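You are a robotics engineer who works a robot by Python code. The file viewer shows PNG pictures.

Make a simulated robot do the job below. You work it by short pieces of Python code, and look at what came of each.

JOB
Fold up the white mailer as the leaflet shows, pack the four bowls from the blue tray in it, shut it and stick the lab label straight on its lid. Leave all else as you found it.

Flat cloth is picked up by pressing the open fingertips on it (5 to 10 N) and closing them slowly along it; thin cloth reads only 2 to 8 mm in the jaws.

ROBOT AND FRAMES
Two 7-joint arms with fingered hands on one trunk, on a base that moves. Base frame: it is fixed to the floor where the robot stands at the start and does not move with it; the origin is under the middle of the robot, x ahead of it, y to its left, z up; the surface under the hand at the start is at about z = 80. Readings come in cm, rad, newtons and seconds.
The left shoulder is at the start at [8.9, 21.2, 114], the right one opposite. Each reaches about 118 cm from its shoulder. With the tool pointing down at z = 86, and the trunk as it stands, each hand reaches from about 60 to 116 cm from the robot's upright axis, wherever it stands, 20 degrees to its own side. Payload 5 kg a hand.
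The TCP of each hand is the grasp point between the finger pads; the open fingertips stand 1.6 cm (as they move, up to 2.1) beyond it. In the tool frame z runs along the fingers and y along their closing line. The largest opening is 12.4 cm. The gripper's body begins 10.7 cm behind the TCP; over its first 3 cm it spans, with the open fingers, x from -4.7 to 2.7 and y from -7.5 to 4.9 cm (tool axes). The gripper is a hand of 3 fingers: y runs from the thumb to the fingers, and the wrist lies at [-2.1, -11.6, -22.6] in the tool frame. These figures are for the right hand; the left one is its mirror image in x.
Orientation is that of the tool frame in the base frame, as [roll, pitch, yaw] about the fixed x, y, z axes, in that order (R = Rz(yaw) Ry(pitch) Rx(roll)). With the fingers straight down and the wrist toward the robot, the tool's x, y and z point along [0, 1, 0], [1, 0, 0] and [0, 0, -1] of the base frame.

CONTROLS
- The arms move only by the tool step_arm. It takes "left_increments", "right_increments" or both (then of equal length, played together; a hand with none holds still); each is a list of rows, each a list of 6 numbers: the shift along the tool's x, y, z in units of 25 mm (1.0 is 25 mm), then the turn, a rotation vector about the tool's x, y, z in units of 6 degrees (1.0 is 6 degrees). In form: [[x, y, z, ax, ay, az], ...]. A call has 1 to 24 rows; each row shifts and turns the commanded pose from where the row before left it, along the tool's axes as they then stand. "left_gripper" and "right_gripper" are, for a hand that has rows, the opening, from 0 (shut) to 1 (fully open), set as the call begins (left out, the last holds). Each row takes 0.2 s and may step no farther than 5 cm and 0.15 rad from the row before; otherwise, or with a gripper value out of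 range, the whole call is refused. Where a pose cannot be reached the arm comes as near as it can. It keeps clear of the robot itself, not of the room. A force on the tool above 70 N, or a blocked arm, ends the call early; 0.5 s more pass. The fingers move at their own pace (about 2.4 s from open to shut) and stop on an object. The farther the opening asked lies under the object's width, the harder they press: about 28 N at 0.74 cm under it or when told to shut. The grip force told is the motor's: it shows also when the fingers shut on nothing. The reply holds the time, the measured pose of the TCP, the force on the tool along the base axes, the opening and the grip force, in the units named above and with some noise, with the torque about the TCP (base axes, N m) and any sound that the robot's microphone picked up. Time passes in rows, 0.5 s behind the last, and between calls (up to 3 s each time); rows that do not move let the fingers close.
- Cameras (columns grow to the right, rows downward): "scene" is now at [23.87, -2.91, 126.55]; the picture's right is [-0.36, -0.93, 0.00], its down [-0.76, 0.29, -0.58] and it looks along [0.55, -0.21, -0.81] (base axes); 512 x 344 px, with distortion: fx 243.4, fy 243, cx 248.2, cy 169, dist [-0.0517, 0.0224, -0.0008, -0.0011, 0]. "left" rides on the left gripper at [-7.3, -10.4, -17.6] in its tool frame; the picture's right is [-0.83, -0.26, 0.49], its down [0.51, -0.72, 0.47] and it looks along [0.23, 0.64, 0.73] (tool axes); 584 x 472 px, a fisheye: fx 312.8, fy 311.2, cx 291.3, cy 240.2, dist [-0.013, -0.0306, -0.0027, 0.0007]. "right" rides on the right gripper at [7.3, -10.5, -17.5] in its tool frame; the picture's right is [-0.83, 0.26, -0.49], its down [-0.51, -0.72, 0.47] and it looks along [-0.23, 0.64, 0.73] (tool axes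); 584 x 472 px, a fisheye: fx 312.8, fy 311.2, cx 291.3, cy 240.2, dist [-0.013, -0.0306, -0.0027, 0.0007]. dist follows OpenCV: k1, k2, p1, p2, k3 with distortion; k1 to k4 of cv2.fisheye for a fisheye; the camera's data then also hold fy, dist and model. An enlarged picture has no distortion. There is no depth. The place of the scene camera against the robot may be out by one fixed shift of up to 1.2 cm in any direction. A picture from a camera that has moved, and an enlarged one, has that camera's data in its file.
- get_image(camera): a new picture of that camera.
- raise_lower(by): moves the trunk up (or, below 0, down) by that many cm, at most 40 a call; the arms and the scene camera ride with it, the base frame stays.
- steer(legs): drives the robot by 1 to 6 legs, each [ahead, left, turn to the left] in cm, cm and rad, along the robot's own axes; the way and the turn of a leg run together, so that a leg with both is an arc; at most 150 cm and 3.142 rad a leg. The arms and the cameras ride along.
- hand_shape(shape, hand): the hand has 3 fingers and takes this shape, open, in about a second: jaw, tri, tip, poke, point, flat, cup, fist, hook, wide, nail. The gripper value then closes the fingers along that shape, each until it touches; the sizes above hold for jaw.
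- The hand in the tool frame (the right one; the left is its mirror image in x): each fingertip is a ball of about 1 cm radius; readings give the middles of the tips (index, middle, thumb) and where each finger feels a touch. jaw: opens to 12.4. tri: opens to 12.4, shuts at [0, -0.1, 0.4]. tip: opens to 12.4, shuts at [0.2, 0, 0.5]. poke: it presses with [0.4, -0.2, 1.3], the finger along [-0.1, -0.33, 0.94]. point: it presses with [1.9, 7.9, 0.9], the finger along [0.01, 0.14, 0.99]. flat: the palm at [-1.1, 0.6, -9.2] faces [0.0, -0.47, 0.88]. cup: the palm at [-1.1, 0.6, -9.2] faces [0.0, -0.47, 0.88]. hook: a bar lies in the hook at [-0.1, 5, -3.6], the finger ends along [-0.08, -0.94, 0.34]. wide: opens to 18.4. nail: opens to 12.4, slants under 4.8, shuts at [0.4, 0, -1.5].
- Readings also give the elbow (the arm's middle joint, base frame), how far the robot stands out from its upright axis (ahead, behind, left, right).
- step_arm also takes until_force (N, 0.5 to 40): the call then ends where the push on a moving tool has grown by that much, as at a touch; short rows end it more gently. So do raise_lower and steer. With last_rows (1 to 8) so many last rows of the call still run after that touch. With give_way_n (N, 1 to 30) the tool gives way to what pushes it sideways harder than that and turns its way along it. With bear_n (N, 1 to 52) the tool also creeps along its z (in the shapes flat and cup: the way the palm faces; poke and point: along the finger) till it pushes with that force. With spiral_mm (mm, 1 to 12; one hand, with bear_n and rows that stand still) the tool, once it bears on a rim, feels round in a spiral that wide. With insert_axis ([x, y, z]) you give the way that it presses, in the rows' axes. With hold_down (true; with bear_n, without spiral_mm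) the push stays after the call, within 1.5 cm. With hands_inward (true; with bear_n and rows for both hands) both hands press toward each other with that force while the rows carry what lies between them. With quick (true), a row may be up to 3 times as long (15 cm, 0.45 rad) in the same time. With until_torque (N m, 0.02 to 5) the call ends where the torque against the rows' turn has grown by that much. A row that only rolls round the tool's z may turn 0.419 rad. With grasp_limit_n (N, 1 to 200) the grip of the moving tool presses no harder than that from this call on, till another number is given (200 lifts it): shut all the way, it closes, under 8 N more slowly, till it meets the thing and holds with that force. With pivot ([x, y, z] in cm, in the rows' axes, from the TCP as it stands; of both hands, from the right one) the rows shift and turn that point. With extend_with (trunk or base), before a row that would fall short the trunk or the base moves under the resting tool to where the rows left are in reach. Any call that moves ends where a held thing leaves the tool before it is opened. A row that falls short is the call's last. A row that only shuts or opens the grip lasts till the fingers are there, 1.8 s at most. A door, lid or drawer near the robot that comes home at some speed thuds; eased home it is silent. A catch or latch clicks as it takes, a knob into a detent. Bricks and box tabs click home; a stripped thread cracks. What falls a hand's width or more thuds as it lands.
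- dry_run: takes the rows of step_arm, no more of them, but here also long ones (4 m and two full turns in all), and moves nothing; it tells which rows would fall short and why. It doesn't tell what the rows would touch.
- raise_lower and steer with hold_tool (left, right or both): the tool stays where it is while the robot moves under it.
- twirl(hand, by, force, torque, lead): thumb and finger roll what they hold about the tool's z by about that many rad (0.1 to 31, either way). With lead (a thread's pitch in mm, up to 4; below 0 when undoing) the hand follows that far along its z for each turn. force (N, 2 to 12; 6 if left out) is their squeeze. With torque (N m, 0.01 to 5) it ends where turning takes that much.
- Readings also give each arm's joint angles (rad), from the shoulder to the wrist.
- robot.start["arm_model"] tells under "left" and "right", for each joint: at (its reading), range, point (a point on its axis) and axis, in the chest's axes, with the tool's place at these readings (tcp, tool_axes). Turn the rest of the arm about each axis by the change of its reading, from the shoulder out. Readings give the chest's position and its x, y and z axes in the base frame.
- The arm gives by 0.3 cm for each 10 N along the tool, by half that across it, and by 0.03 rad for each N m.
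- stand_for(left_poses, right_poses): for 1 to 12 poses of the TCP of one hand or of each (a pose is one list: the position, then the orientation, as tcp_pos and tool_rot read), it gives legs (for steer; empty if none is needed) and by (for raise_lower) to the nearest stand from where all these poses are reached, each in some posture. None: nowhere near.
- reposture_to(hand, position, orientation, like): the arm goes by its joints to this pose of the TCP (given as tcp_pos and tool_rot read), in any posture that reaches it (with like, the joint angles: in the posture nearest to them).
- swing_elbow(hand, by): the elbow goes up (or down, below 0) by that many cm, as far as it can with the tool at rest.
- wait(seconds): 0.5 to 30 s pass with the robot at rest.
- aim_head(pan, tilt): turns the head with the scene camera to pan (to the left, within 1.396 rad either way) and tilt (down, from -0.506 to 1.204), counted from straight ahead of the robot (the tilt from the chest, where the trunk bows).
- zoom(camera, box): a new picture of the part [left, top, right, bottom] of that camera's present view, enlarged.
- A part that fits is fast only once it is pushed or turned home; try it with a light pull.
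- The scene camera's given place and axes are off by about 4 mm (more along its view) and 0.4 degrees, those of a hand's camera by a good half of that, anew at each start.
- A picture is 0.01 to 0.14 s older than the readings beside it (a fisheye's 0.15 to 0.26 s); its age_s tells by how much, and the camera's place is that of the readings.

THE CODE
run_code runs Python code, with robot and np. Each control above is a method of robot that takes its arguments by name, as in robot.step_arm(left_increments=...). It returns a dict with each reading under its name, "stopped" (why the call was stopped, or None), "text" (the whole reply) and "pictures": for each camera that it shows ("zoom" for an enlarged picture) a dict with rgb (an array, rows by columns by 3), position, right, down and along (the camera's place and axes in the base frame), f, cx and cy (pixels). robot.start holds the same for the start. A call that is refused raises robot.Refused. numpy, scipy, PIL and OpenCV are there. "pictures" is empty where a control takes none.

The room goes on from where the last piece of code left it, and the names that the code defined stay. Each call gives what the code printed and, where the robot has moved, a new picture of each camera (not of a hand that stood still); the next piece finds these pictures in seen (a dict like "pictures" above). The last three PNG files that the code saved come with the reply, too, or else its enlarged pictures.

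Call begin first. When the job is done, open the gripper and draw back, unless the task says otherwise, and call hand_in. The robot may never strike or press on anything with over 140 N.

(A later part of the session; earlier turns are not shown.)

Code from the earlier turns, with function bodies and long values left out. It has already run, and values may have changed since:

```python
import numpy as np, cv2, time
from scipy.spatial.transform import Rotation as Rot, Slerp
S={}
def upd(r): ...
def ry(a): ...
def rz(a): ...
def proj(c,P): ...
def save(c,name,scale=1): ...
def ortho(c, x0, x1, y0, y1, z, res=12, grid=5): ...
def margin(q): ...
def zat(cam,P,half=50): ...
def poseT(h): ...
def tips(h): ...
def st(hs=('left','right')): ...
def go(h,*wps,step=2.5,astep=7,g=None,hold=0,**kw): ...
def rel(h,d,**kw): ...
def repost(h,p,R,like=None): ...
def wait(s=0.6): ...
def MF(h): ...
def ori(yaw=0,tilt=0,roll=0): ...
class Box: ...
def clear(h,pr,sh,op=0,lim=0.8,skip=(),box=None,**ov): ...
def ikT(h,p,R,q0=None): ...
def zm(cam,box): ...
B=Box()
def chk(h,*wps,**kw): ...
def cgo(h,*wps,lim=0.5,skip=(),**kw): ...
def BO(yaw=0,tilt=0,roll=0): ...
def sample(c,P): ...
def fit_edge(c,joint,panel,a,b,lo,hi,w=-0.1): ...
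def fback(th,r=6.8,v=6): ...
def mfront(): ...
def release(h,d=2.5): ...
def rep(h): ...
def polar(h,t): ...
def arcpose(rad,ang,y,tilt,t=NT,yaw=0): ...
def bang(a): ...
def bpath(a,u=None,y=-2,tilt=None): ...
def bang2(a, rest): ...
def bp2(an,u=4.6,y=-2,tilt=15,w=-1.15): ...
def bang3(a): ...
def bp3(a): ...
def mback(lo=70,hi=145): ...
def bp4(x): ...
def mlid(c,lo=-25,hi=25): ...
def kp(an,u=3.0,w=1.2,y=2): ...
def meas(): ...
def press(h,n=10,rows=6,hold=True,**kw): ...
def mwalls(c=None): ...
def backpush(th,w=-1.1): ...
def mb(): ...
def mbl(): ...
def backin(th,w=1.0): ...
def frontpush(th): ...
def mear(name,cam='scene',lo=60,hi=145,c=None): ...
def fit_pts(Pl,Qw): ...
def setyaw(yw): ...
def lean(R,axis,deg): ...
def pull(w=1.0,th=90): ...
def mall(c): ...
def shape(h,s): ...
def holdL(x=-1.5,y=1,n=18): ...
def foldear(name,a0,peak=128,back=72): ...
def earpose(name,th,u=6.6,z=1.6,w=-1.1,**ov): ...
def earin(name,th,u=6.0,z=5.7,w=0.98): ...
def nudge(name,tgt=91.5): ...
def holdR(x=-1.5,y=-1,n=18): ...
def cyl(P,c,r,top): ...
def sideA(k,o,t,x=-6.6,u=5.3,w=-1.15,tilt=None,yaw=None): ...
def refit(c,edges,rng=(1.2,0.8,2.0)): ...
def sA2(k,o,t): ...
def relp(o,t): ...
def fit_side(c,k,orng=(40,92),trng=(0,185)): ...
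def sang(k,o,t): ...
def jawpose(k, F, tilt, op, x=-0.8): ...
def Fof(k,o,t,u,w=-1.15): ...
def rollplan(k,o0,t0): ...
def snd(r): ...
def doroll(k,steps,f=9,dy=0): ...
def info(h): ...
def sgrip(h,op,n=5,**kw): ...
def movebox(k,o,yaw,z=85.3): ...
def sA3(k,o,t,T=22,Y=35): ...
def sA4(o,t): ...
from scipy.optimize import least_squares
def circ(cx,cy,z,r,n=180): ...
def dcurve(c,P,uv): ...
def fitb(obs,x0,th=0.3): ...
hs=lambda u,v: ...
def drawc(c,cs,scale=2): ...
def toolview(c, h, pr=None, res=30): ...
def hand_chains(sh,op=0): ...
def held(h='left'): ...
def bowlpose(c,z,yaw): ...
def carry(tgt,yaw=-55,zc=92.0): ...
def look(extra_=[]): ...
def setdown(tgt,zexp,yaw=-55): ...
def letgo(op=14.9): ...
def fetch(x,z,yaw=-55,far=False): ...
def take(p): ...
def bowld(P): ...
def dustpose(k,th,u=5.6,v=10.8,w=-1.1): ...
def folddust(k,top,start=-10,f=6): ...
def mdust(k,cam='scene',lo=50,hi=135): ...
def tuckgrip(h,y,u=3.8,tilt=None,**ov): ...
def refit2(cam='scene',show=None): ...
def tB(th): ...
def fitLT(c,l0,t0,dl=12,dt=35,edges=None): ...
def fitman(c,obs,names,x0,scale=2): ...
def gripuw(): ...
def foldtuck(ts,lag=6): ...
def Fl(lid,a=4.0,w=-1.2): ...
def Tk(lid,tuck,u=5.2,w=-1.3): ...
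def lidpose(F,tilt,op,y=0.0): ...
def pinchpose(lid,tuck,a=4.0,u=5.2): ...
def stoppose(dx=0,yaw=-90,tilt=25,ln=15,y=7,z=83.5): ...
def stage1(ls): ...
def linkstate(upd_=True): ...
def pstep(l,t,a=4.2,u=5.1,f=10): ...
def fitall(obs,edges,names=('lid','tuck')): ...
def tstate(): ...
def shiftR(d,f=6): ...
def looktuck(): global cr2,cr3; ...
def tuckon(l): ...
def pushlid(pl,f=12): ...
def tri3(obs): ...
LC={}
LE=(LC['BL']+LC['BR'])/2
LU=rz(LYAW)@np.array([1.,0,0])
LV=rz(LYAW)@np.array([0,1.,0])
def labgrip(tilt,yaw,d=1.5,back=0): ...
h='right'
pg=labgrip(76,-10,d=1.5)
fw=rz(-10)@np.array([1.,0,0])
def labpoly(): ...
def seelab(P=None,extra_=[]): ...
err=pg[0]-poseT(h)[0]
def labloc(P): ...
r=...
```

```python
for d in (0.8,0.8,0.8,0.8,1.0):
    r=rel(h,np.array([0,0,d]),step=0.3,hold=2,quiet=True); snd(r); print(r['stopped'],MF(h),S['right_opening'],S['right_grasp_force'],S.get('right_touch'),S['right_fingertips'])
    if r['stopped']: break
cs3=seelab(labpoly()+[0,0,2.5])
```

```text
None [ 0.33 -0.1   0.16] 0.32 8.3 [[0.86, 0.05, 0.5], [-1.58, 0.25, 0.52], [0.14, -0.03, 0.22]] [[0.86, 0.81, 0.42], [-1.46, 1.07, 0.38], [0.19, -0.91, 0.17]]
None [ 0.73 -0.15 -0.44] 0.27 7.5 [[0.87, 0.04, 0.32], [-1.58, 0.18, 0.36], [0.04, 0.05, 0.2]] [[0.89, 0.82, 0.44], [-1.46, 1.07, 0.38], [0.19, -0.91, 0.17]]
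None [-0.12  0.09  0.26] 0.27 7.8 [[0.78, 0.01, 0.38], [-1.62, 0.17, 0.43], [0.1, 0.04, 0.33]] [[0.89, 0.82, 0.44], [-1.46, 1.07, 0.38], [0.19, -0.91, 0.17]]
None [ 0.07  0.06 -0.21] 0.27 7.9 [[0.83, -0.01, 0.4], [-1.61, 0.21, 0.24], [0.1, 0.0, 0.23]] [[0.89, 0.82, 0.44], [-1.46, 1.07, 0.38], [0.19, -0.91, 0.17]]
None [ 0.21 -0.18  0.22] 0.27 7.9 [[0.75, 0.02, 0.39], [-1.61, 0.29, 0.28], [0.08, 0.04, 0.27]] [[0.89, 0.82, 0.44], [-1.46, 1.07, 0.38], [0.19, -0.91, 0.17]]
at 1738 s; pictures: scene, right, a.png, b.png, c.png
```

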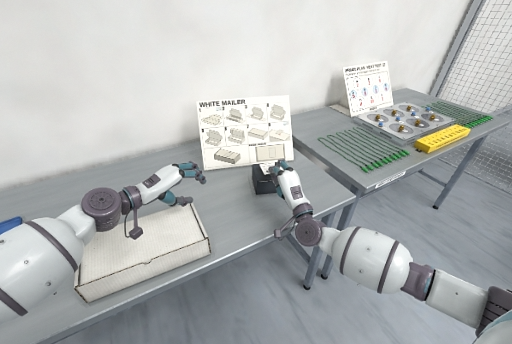

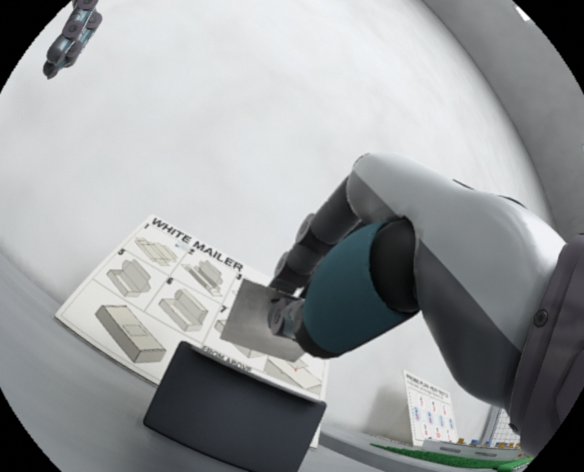

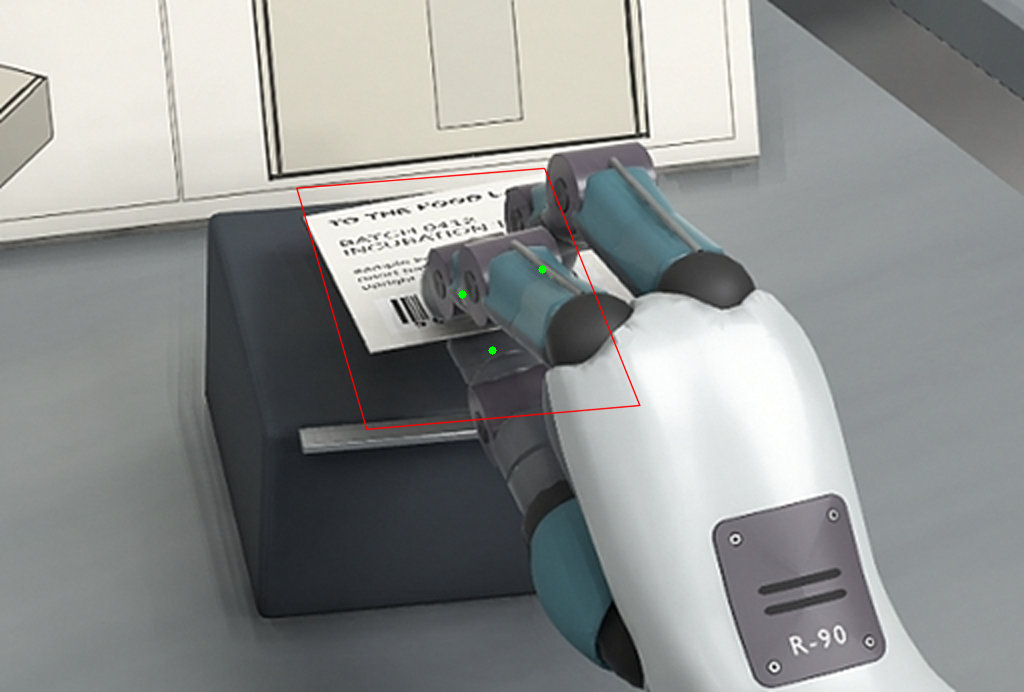

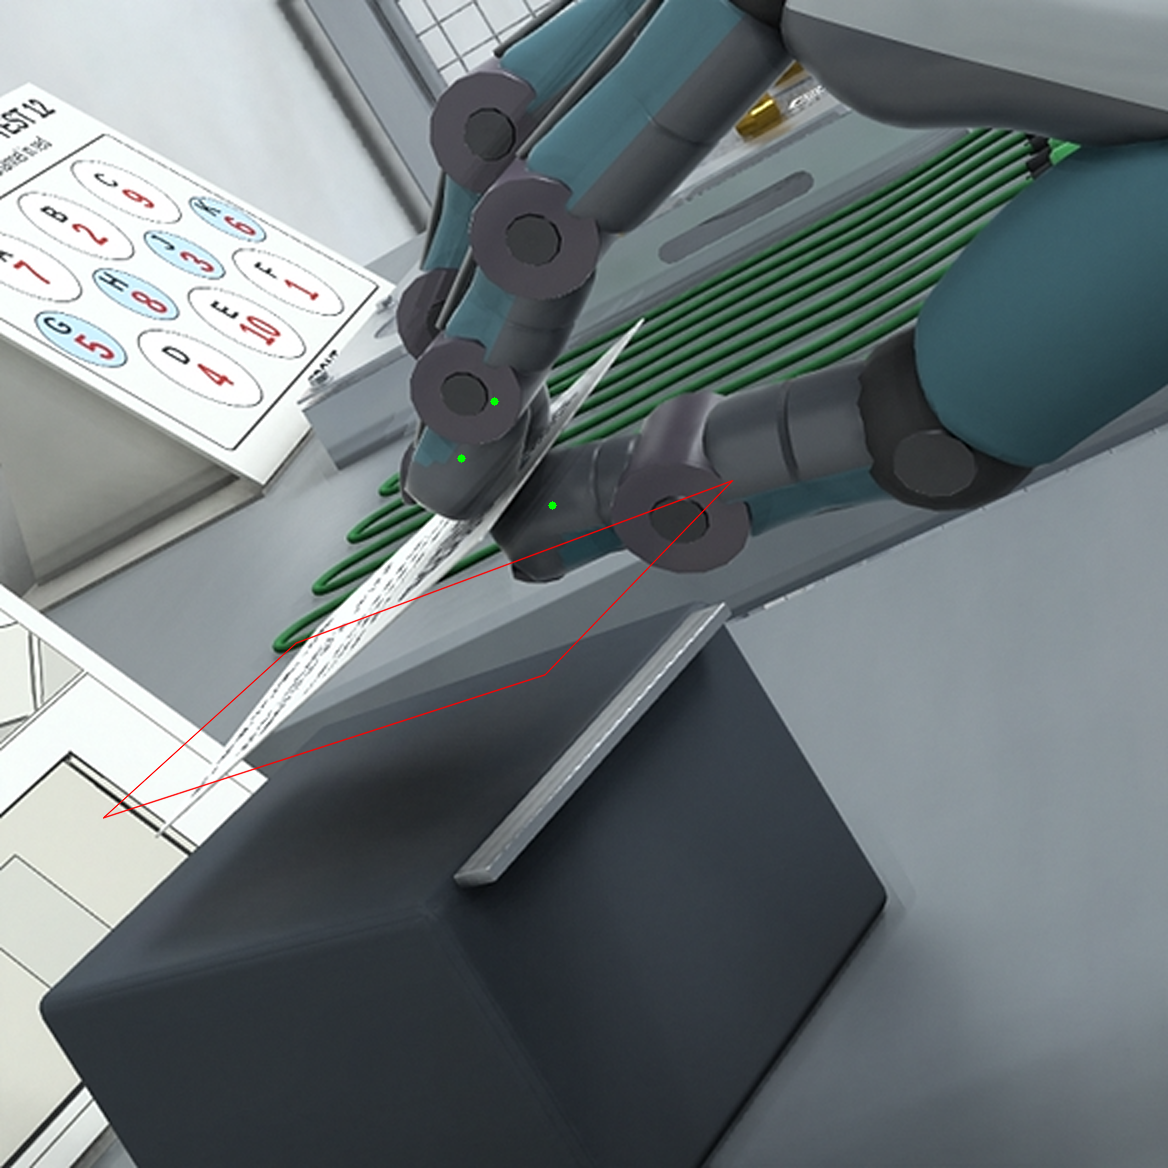

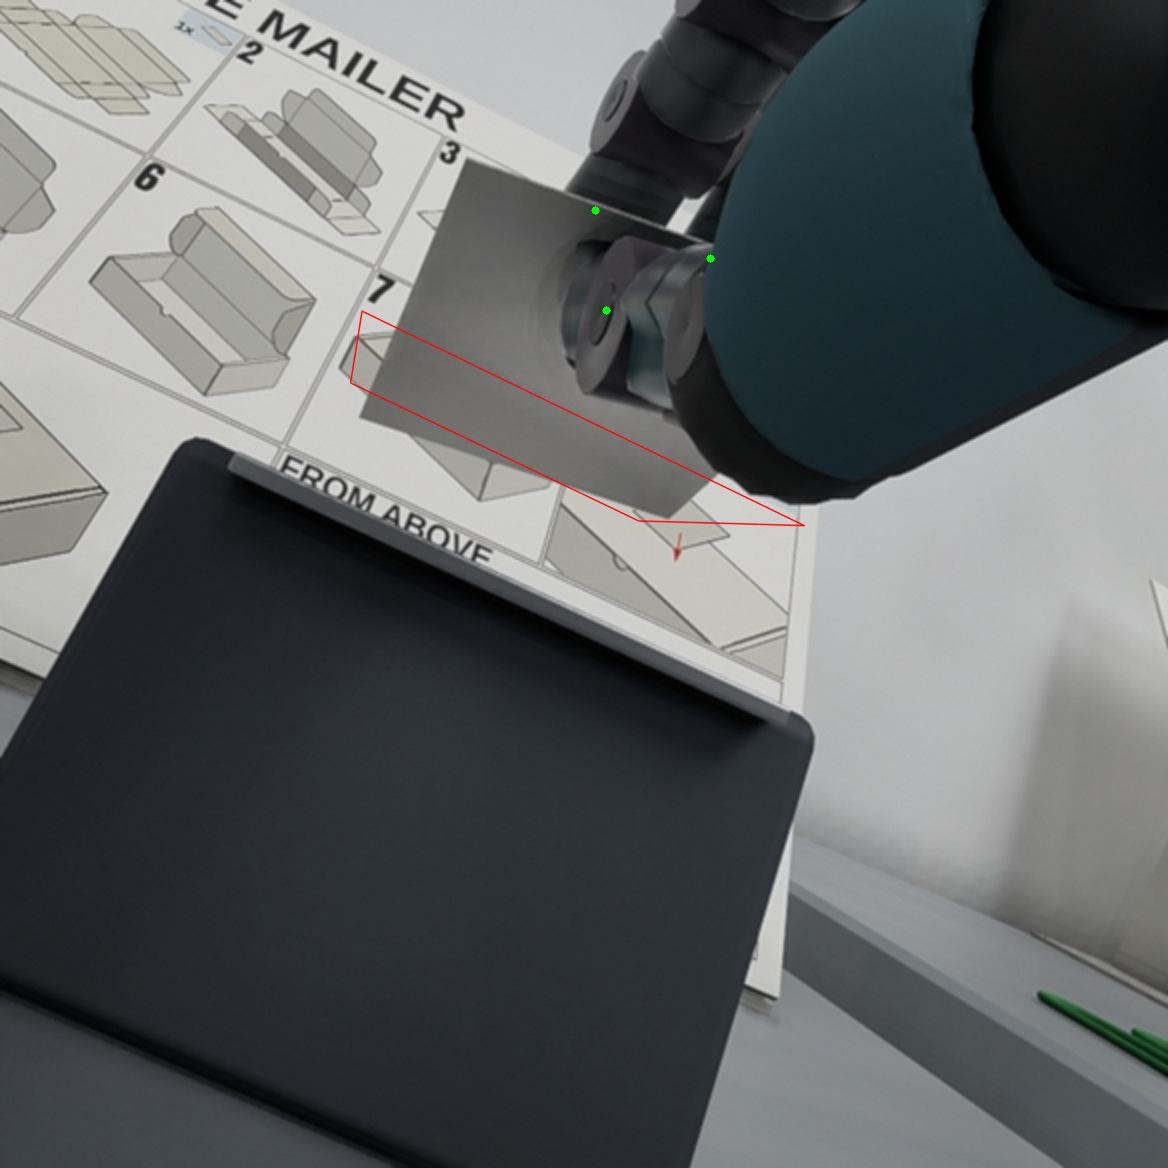

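```python
LCL={'TL':np.array([5.7,3.82,0]),'TR':np.array([5.7,-3.82,0]),'BR':np.array([-5.7,-3.82,0]),'BL':np.array([-5.7,3.82,0])}
def fitlab(obs,p0,R0_):
    def f(x):
        R=Rot.from_rotvec(x[3:]).as_matrix()@R0_; out=[]
        for c,n,uv in obs:
            P=p0+x[:3]+R@LCL[n]; s=np.linalg.norm(P-c['position'])/c['f']/2; w=0.6 if np.linalg.norm(P-c['position'])>55 else 1
            out+=list((((proj(c,P)[0]+0.5)*2-0.5)-np.array(uv))*s*w)
        return out
    s=least_squares(f,np.zeros(6)); R=Rot.from_rotvec(s.x[3:]).as_matrix()@R0_; p=p0+s.x[:3]
    print('p',p.round(2),'rpy',np.degrees(Rot.from_matrix(R).as_euler('xyz')).round(1),np.round(s.fun,2)); return p,R
cs,cl,cr=cs3
pl,Rl=fitlab([(cs,'TL',(304,215)),(cs,'BL',(371,352)),(cl,'TL',(157,836)),(cl,'BR',(642,320)),(cr,'BL',(467,158)),(cr,'TL',(361,417)),(cr,'TR',(670,517))],labpoly().mean(0)+[0,0,3],rz(-18)@ry(18))
pp,RR=poseT(h); LIN=(RR.T@(pl-pp),RR.T@Rl); print(LIN)
for t in tips(h): print((Rl.T@(t-pl)).round(2))
for n in LCL: print(n,(pl+Rl@LCL[n]).round(2))
def handfor(pl,Rl): R=Rl@LIN[1].T; return (pl-R@LIN[0],R)
def labtarget(pitch,dz=0,dx=0,dy=0,dyaw=0):
    # far edge on the lid at its final place
    R=rz(B.yaw+dyaw)@ry(pitch); far=B.L([5.7+dx,-2.03+dy,ZL+dz]); return far-R@np.array([5.7,0,0]),R
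ZL=88.0
for pitch in (12,14,16,18,20):
    pr=handfor(*labtarget(pitch)); q,ok=ikT(h,*pr)
    print(pitch,pr[0].round(1),ok,'%.2f'%margin(q),clear(h,pr,'jaw',0.1,lim=1.0),clear(h,pr,'jaw',1.0,lim=0.3))
```

```text
p [  1.38 -44.95  91.49] rpy [ -6.7  17.  -22.7] [ 0.21  0.02  0.14  0.01 -0.07 -0.21 -0.03 -0.15 -0.18  0.07 -0.12  0.   -0.13  0.09]
(array([-1.32, -0.16,  4.59]), array([[-0.21,  0.98,  0.05],
       [-0.06, -0.06,  1.  ],
       [ 0.98,  0.2 ,  0.07]]))
[-4.57  1.25  0.78]
[-4.15 -1.07  0.92]
[-4.58  0.62 -0.99]
TL [  7.75 -43.5   89.4 ]
TR [  5.06 -50.6   90.25]
BR [ -5.   -46.4   93.58]
BL [ -2.31 -39.3   92.73]
12 [-10.2   2.6  90.1] True 0.74 ['thumb[12/18]-front -1.3', 'thumb[12/18]-lid -0.9', 'thumb[12/18]-tuck -0.9'] ['thumb[12/18]-front -1.4', 'thumb[13/18]-lid -1.3', 'thumb[12/18]-tuck -1.0']
14 [-10.1   2.6  90.4] True 0.71 ['thumb[12/18]-front -0.9', 'thumb[12/18]-lid -0.5', 'thumb[12/18]-tuck -0.5'] ['thumb[12/18]-front -1.4', 'thumb[12/18]-lid -0.8', 'thumb[12/18]-tuck -0.8']
16 [-10.    2.6  90.8] True 0.68 ['thumb[12/18]-front -0.4', 'thumb[12/18]-lid 0.0', 'thumb[12/18]-tuck 0.0'] ['thumb[12/18]-front -0.9', 'thumb[12/18]-lid -0.4', 'thumb[12/18]-tuck -0.4']
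18 [-9.9  2.6 91.1] True 0.65 ['thumb[11/18]-front 0.0', 'thumb[12/18]-lid 0.5', 'thumb[12/18]-tuck 0.5'] ['thumb[12/18]-front -0.4', 'thumb[12/18]-lid 0.0', 'thumb[12/18]-tuck 0.0']
20 [-9.8  2.6 91.5] True 0.63 ['thumb[11/18]-front 0.5', 'thumb[12/18]-lid 1.0', 'thumb[12/18]-tuck 1.0'] ['thumb[12/18]-front 0.1']
at 1738 s; pictures: none, as the robot has not moved
```

```python
upd(robot.aim_head(pan=0.0,tilt=0.8))
cgo('left',(np.array([-3,5,101.]),ori(-70,35)),(B.L([3,25,95]),BO(-72,32)),quiet=True,hold=1)
c=refit2(); c=refit2(show='a.png')
ctop=zat('scene',B.L([0,0,88]),62)
o=ortho(ctop,-18,8,-17,25,88.0,res=24,grid=2); save(o,'b.png')
rel(h,[0,0,3],step=0.8,quiet=True)
pr=handfor(*labtarget(20,dz=2.0))
wps=[(np.array([-9,-30,97.]),pr[1]),(pr[0]+[0,0,3],pr[1])]
print(chk(h,*wps,pr,lim=1.0)[1])
```

```text
refit [-62.38  -0.     0.1    0.  ] [-5.59  4.18 80.2 ] -2.55
refit [-62.33  -0.     0.     0.  ] [-5.59  4.18 80.2 ] -2.55
right n 22 minmargin 0.47 q [ 0.49  0.37 -0.74  1.93  1.54  0.72 -1.27] {}
{}
at 1744 s; pictures: scene, right, left, a.png, b.png
```

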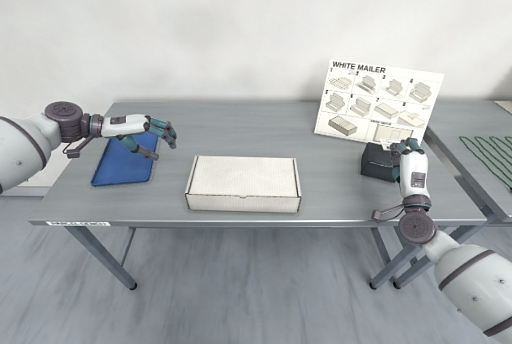

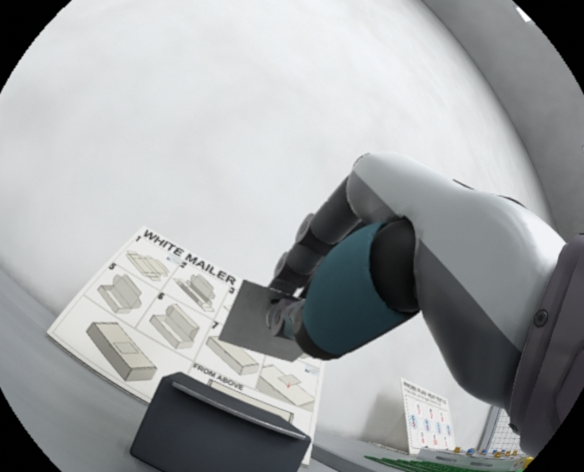

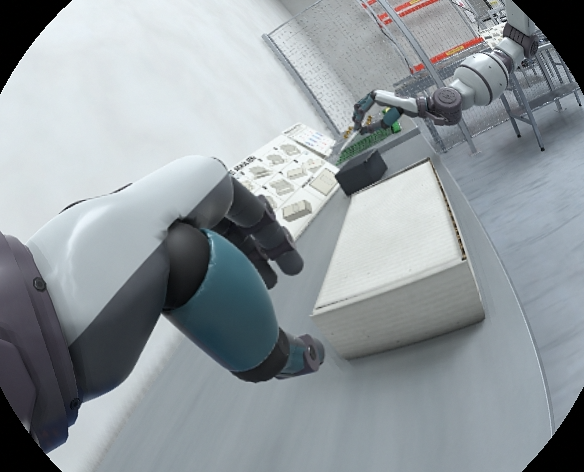

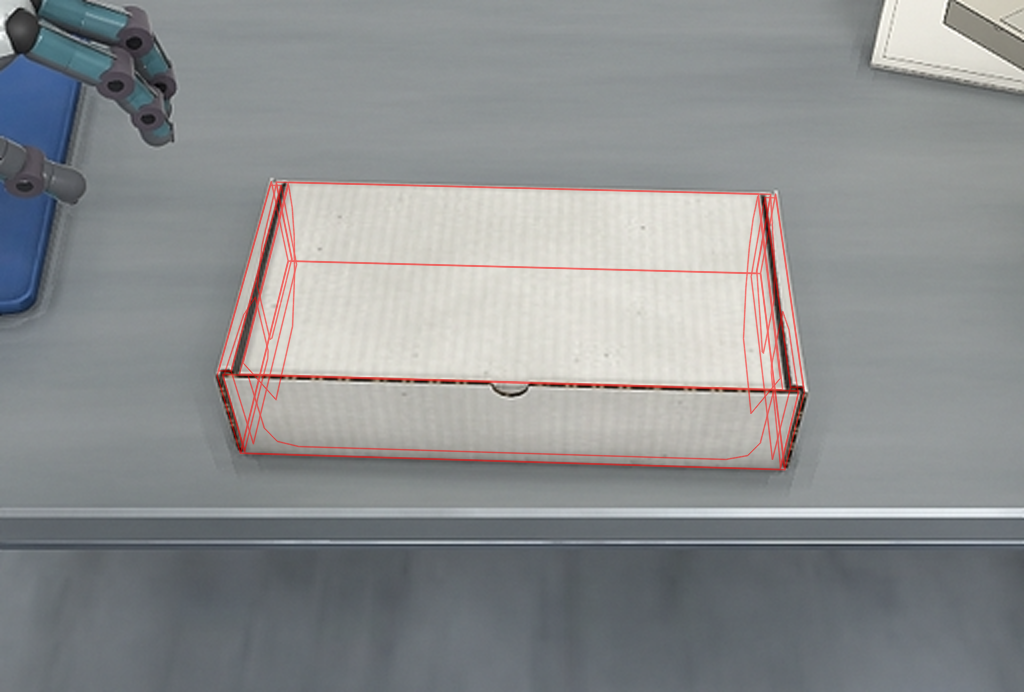

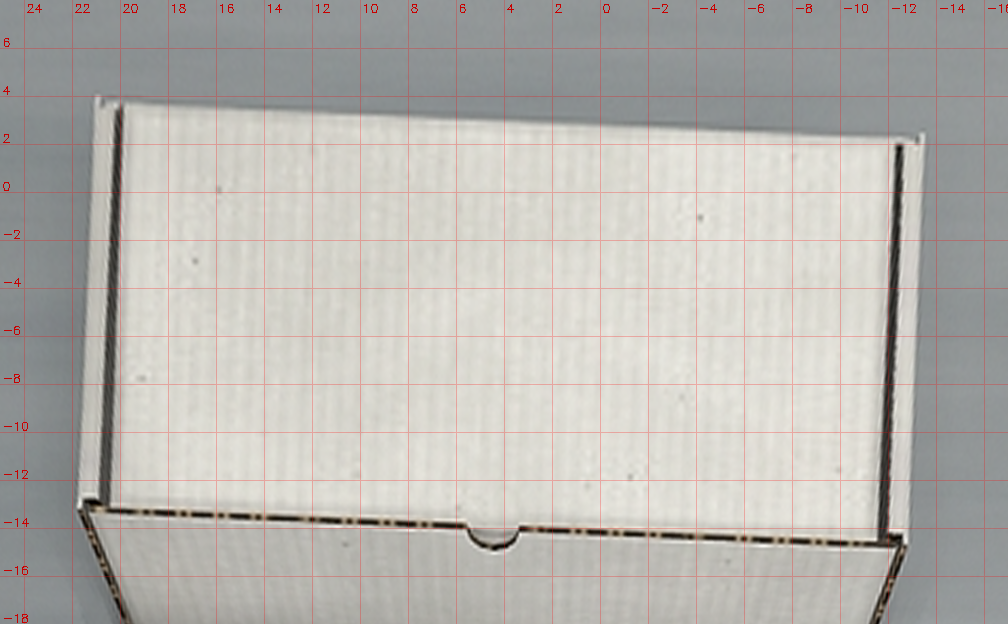

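```python
B.yaw=-2.5; ZL=88.1
pr=handfor(*labtarget(20,dz=2.0))
r=go(h,(np.array([-9,-30,97.]),pr[1]),(pr[0]+[0,0,3],pr[1]),step=1.5,astep=3,quiet=True); snd(r); print(r['stopped'])
r=go(h,pr,step=0.6,hold=4,quiet=True); st(h); print(S.get('right_touch'))
def labnow():
    pp,RR=poseT(h); pl=pp+RR@LIN[0]; Rl=RR@LIN[1]; return pl,Rl
def corners(pl,Rl): return np.array([pl+Rl@LCL[n] for n in ('TL','TR','BR','BL')])
def tgtpoly(): return corners(B.L([0,-2.03,88.0]),rz(B.yaw))
def dens(P): return np.vstack([np.linspace(a,b,6) for a,b in zip(P,np.roll(P,-1,0))])
def seelab2():
    wait(0.5)
    P=corners(*labnow()); ctr=P.mean(0); out=[]
    for cam,half,nm in (('scene',28,'a.png'),('left',58,'b.png'),('right',100,'c.png')):
        c=zat(cam,ctr,half); out.append(c)
        save(drawc(c,[(dens(P),(255,0,0)),(dens(tgtpoly()),(0,160,0))]),nm)
    return out
cs3=seelab2()
```

```text
None
R p [-9.84  2.43 93.43] F [-0.84 -0.31 -0.2 ] op 0.13 g 8.1 dcmd [0.02 0.24 0.15] 0.4deg mar 0.58 el [-65. -34.  85.]
[[0.71, 0.1, 0.37], [-1.57, 0.21, 0.33], [0.12, -0.03, 0.49]]
   >> right_touch: [[0.77, 0.13, 0.4], [-1.54, 0.12, 0.33], [0.04, -0.02, 0.44]]
at 1754 s; pictures: scene, right, a.png, b.png, c.png
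```

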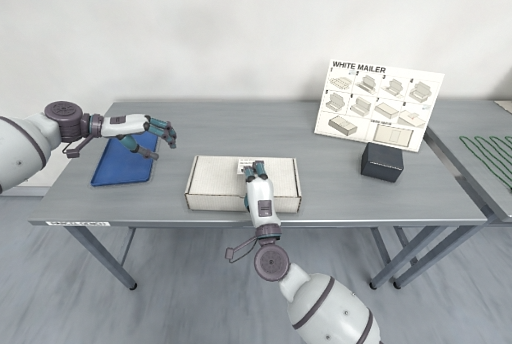

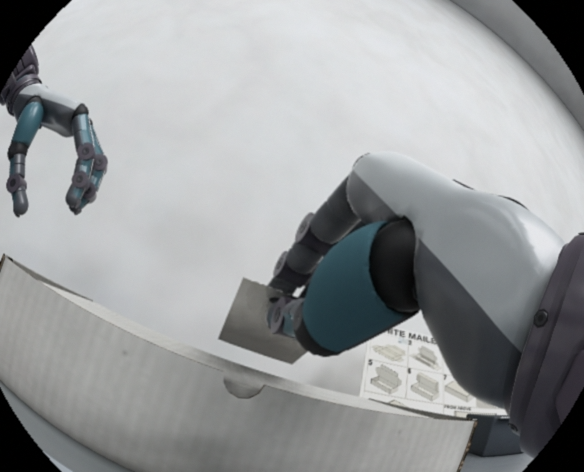

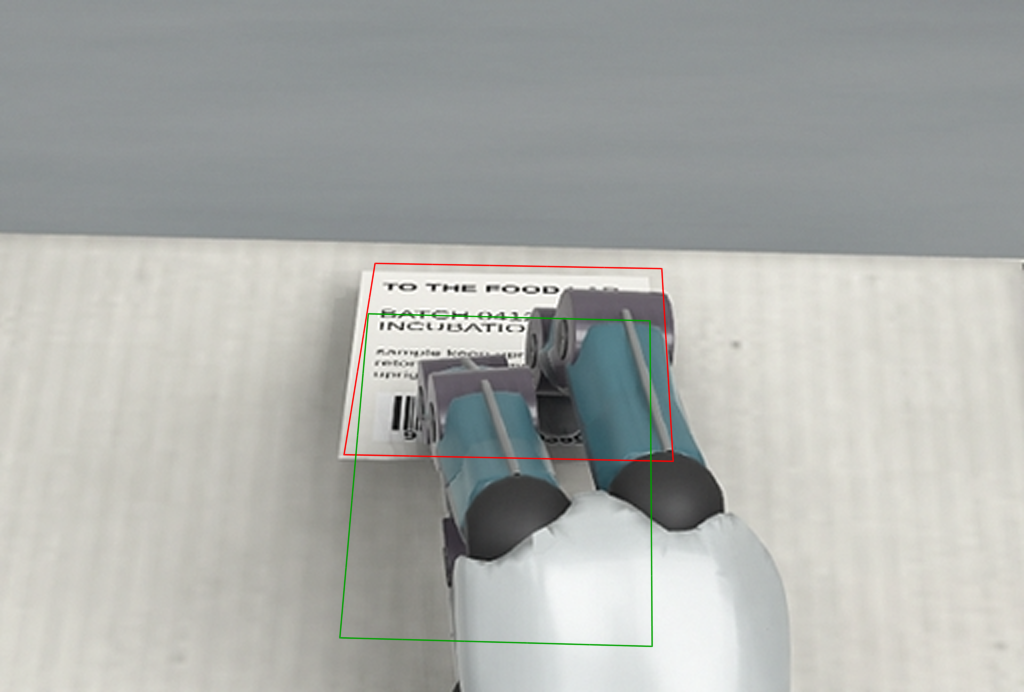

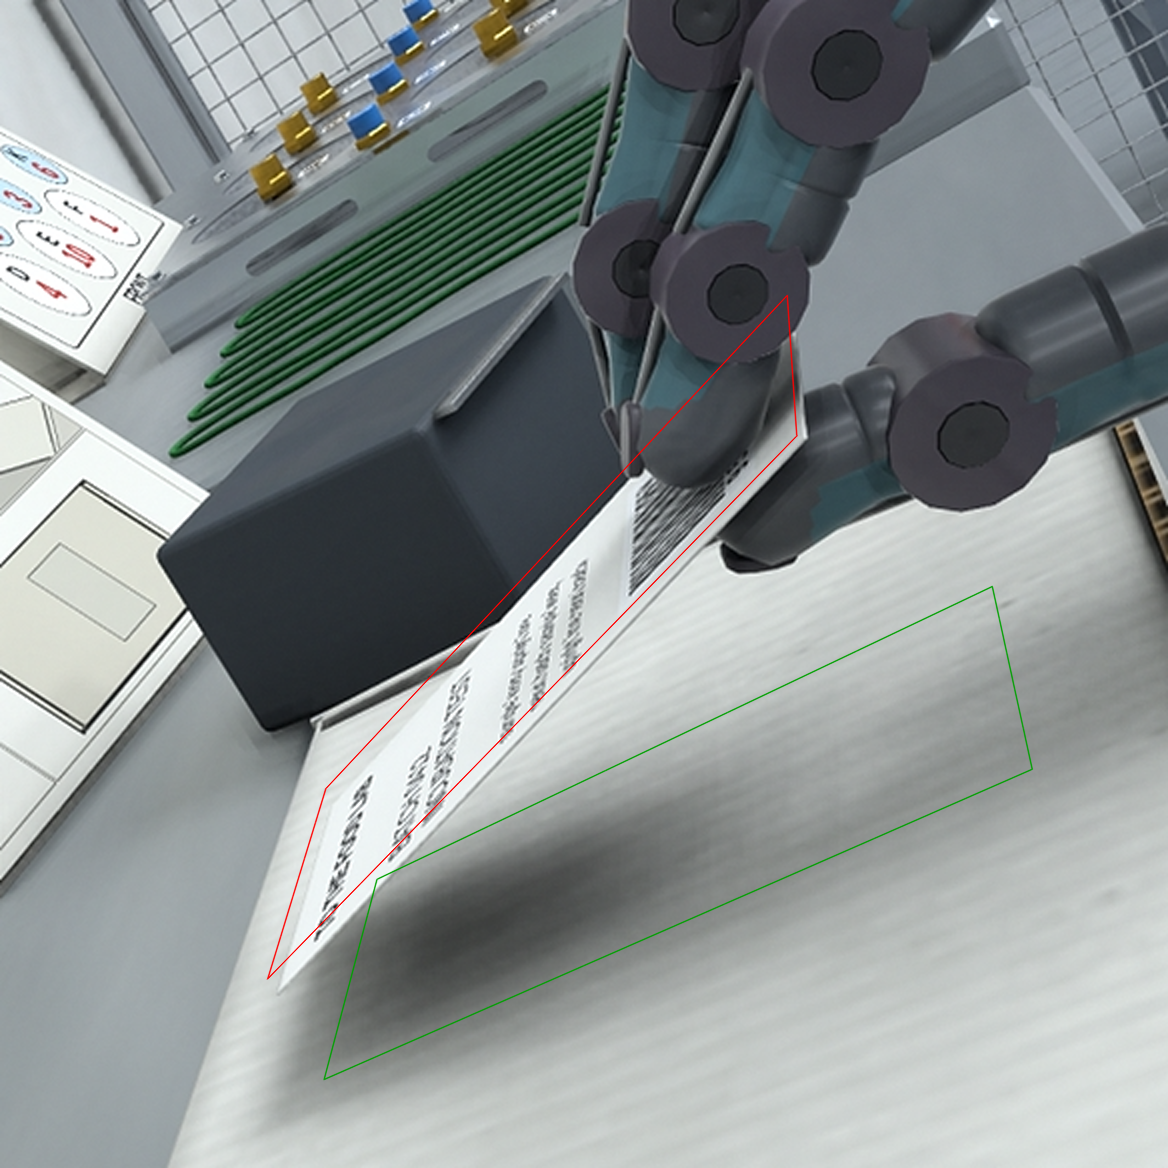

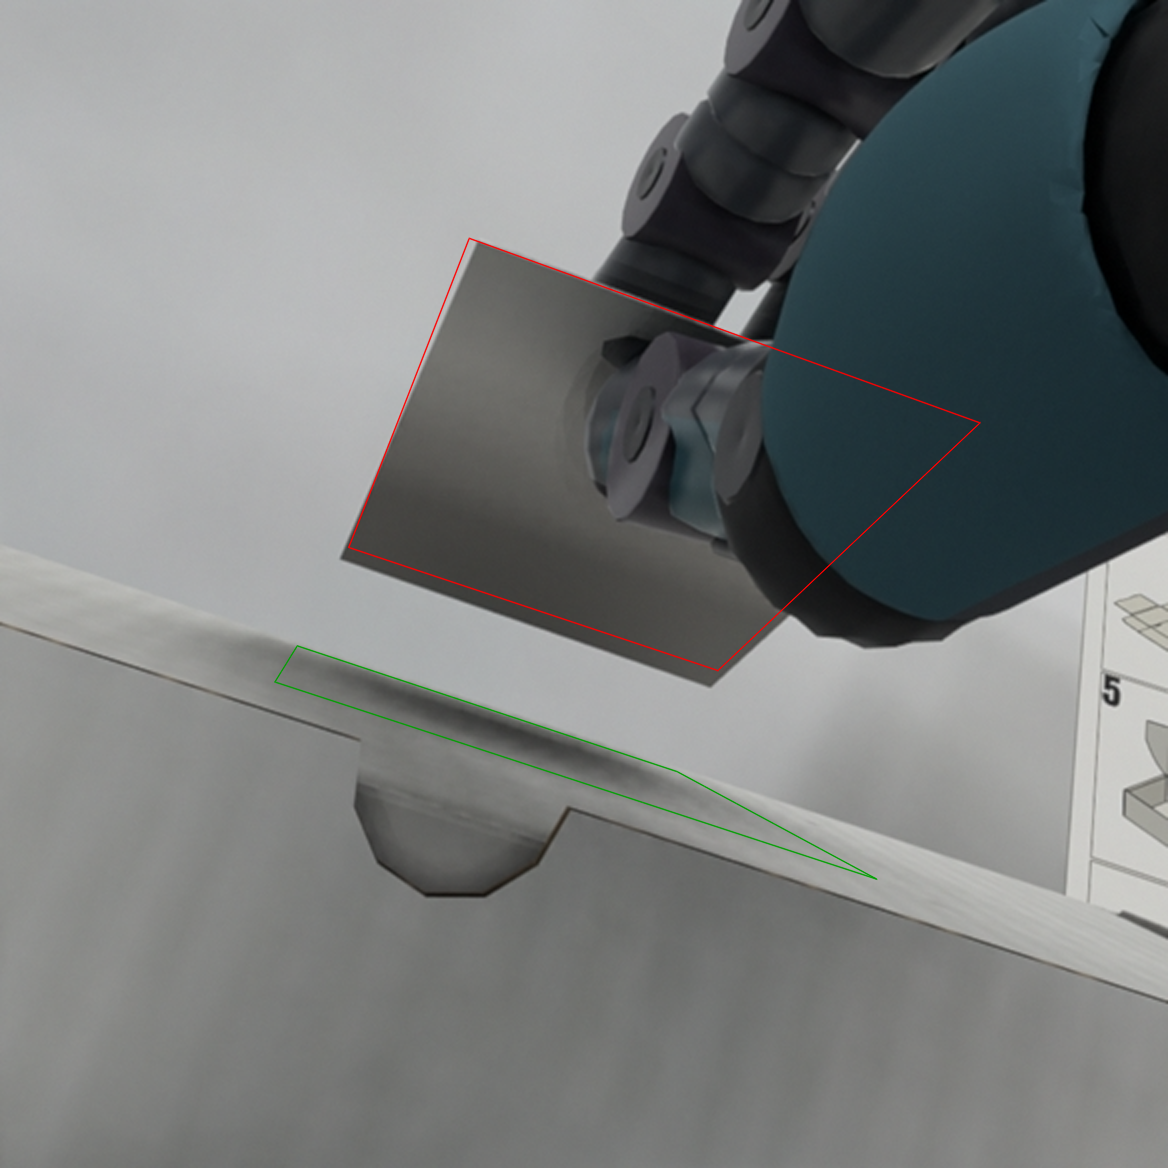

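```python
cs,cl,cr=cs3
def relab(obs):
    global LIN
    pl,Rl=fitlab(obs,*labnow()); pp,RR=poseT(h); LIN=(RR.T@(pl-pp),RR.T@Rl)
    print('box frame rpy',np.degrees(Rot.from_matrix(rz(-B.yaw)@Rl).as_euler('xyz')).round(1),np.round([B.loc(p) for p in corners(pl,Rl)],2).tolist())
relab([(cs,'TL',(361,270)),(cs,'TR',(649,276)),(cs,'BL',(339,459)),(cl,'TL',(278,991)),(cl,'BL',(805,437)),(cl,'TR',(342,797)),(cr,'BL',(478,241)),(cr,'TL',(341,557)),(cr,'TR',(710,687))])
def servo(pr,n=2):
    off=np.zeros(3); Ro=np.eye(3)
    for i in range(n+1):
        r=go(h,(pr[0]+off,Ro@pr[1]),step=0.3,astep=1.5,hold=3,quiet=True); snd(r)
        pp,RR=poseT(h); e=pr[0]-pp; er=Rot.from_matrix(pr[1]@RR.T).as_rotvec()
        print('err',e.round(2),np.degrees(er).round(2),r['stopped'],MF(h))
        if np.linalg.norm(e)<0.12 or r['stopped']: break
        off+=0.7*e
servo(handfor(*labtarget(22,dz=0.6)))
cs3=seelab2()
```

```text
p [-5.46  1.95 91.72] rpy [ 0.6 21.  -1.7] [ 0.15  0.03  0.12  0.06  0.07 -0.    0.05 -0.06  0.   -0.04 -0.07  0.09 -0.12 -0.01 -0.04 -0.04 -0.02 -0.04]
box frame rpy [ 0.6 21.   0.8] [[5.51, 1.67, 89.72], [5.58, -5.97, 89.64], [-5.06, -6.11, 93.72], [-5.13, 1.53, 93.8]]
err [-0.12  0.33  0.27] [ 0.28 -0.05 -0.13] None [-0.03 -0.12  0.06]
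err [-0.04 -0.04  0.1 ] [ 0.34 -0.04 -0.13] None [0.23 0.33 0.04]
   >> right_touch: [[0.81, 0.06, 0.39], [-1.59, 0.13, 0.29], [-0.03, 0.07, 0.48]]
at 1757 s; pictures: scene, right, a.png, b.png, c.png
```

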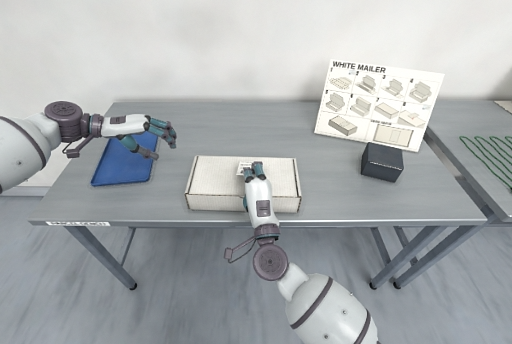

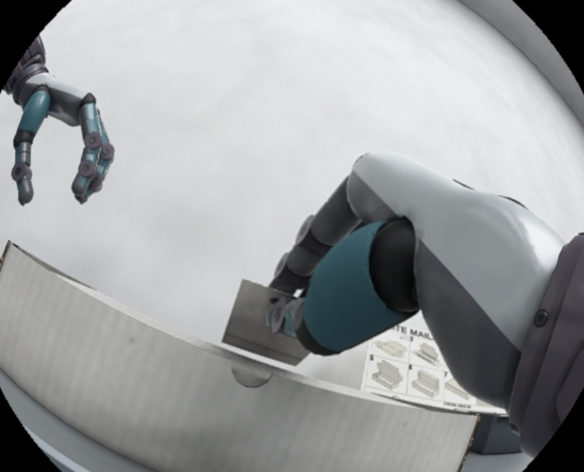

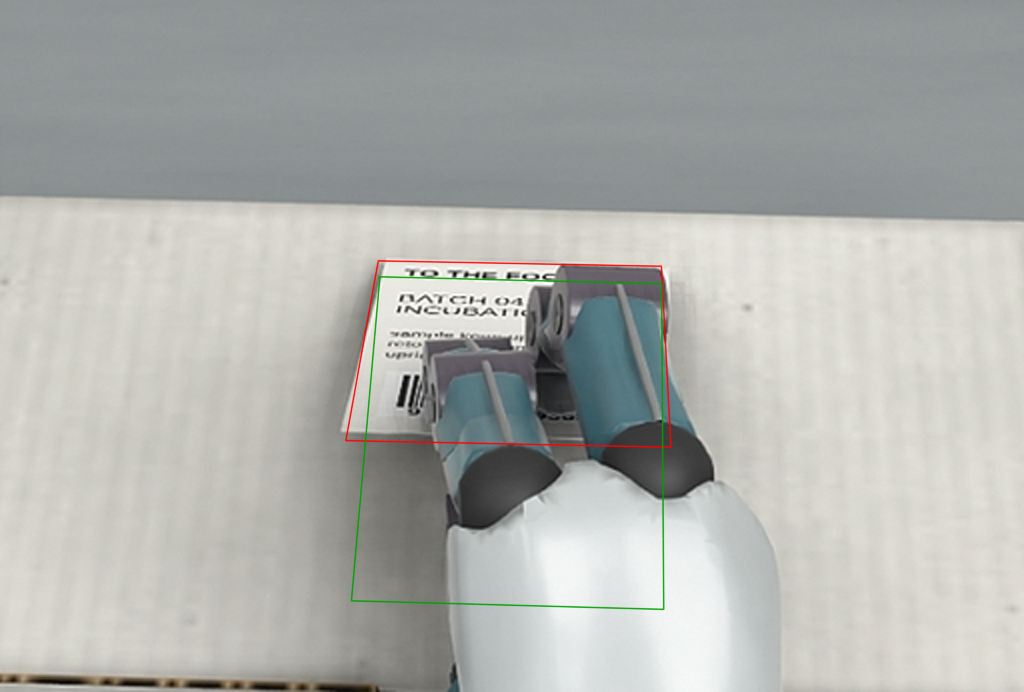

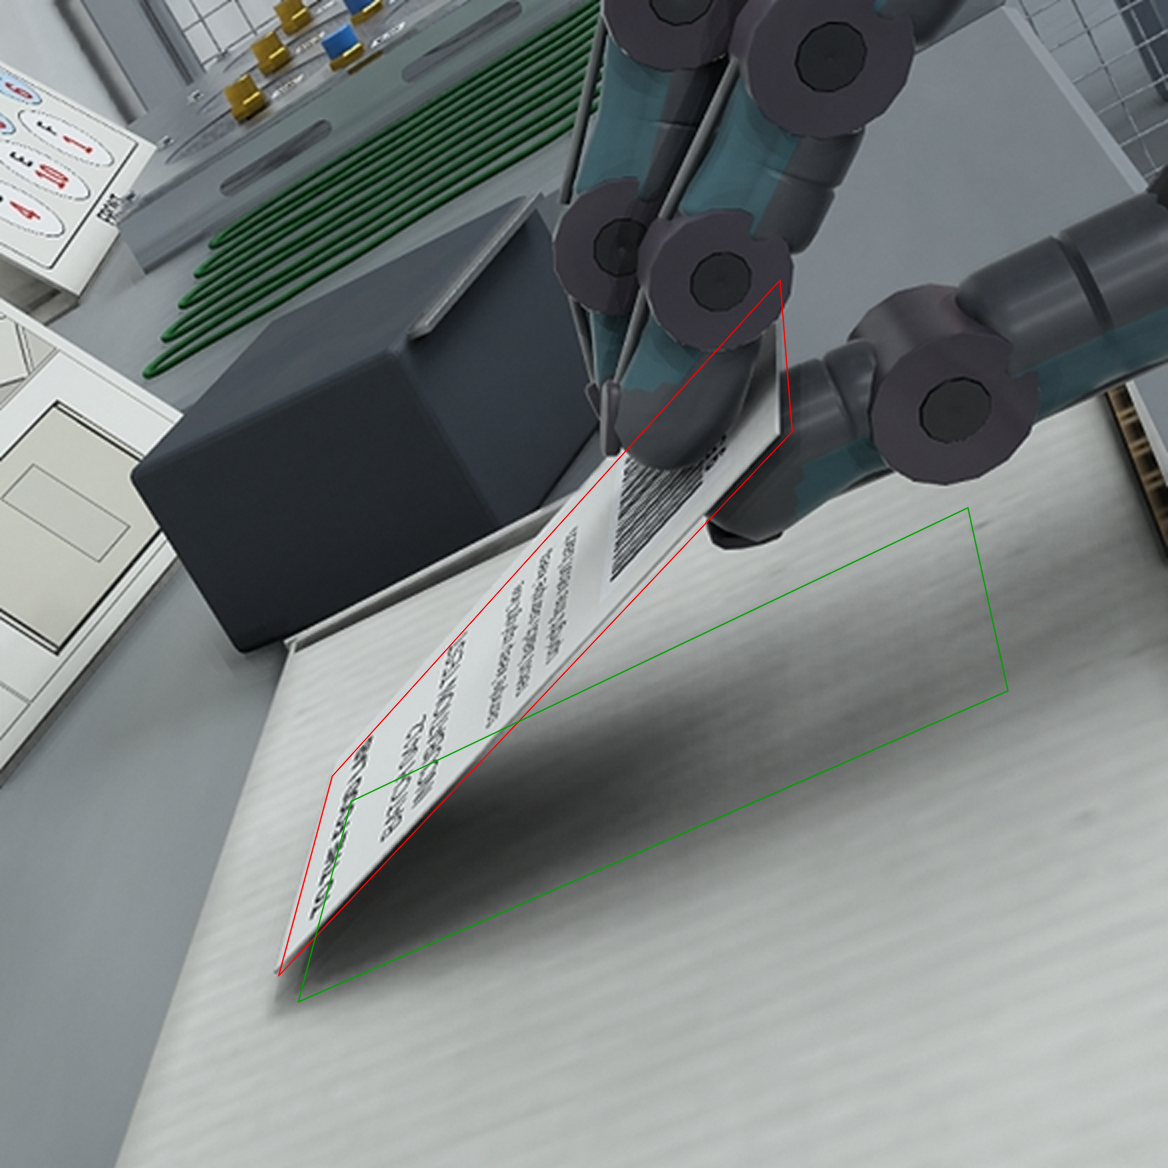

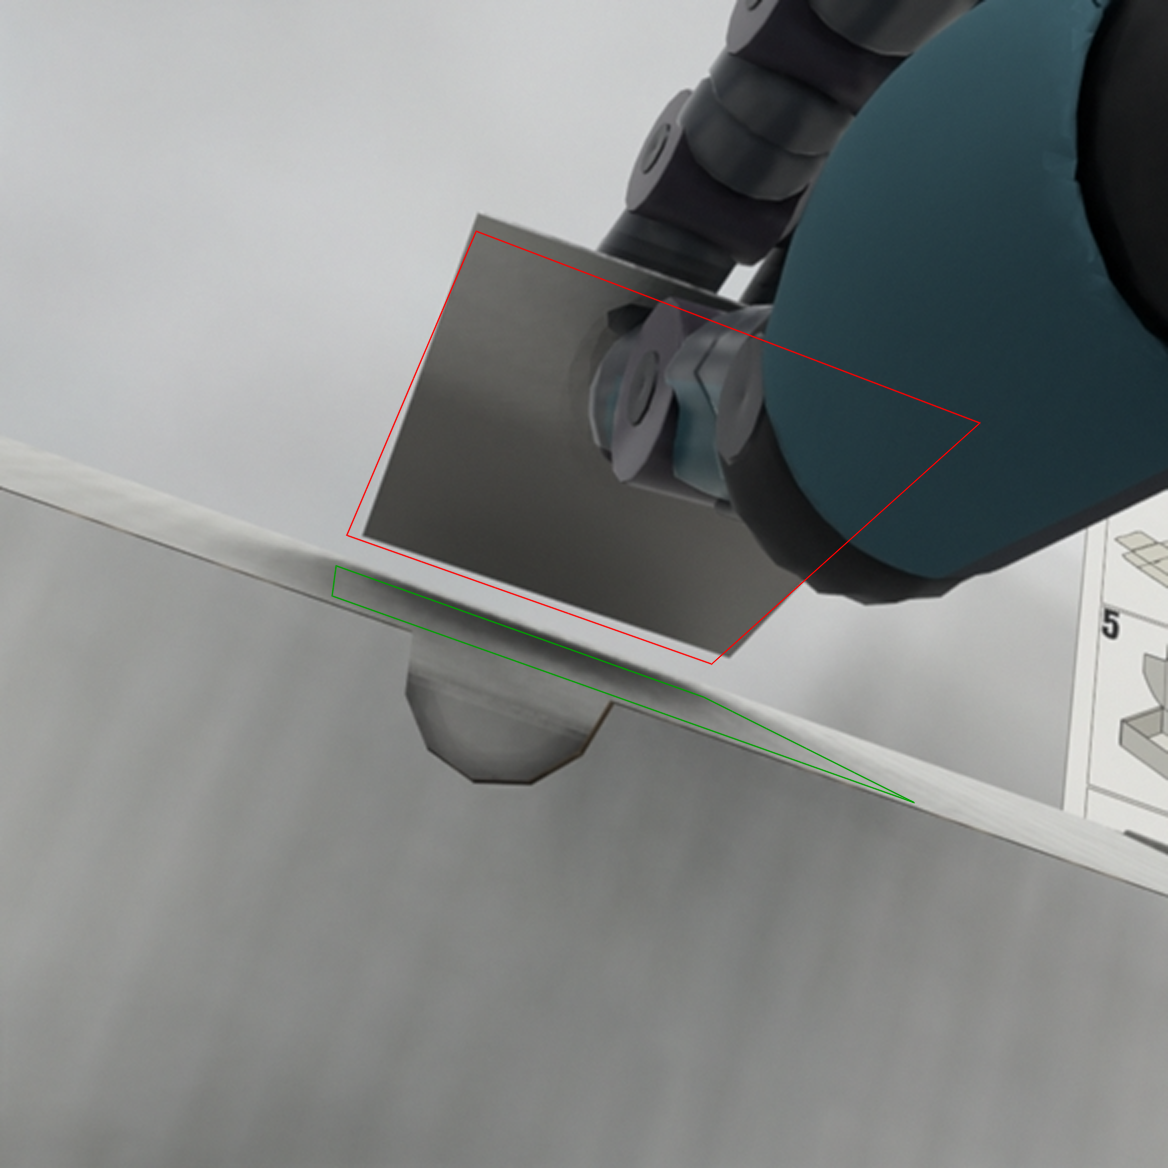

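```python
cs,cl,cr=cs3
relab([(cs,'TL',(385,258)),(cs,'TR',(670,267)),(cs,'BL',(341,432)),(cl,'TL',(275,971)),(cl,'BL',(779,433)),(cr,'BL',(478,213)),(cr,'TL',(363,536)),(cr,'TR',(729,657))])
ims=[]
for i in range(3):
    c=zm('right',[200,260,330,390]); ims.append(np.asarray(c['rgb']).astype(np.uint8)); print(S['right_fingertips']); wait(1.5)
save(np.hstack(ims),'a.png')
d=np.abs(ims[0].astype(int)-ims[2].astype(int)).astype(np.uint8); save(np.clip(d*4,0,255).astype(np.uint8),'b.png')
```

```text
p [-5.23  2.08 90.92] rpy [-1.6 22.7 -4.5] [ 0.05 -0.01  0.02 -0.05  0.   -0.01  0.01 -0.07 -0.02 -0.08 -0.08  0.07 -0.05  0.02 -0.02  0.02]
box frame rpy [-1.6 22.7 -2. ] [[5.8, 1.55, 88.62], [5.61, -6.08, 88.82], [-4.9, -5.71, 93.22], [-4.72, 1.92, 93.02]]
[[0.85, 0.81, 0.59], [-1.6, 0.98, 0.39], [0.04, -0.79, 0.27]]
   >> right_touch: [[0.85, 0.05, 0.45], [-1.66, 0.13, 0.42], [-0.01, 0.02, 0.4]]
[[0.85, 0.81, 0.59], [-1.6, 0.98, 0.39], [0.04, -0.79, 0.27]]
   >> right_touch: [[0.8, 0.07, 0.39], [-1.65, 0.07, 0.27], [0.01, 0.01, 0.38]]
[[0.85, 0.81, 0.59], [-1.6, 0.98, 0.39], [0.04, -0.79, 0.27]]
   >> right_touch: [[0.84, -0.01, 0.41], [-1.67, 0.12, 0.35], [0.09, 0.03, 0.34]]
at 1762 s; pictures: scene, a.png, b.png
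```

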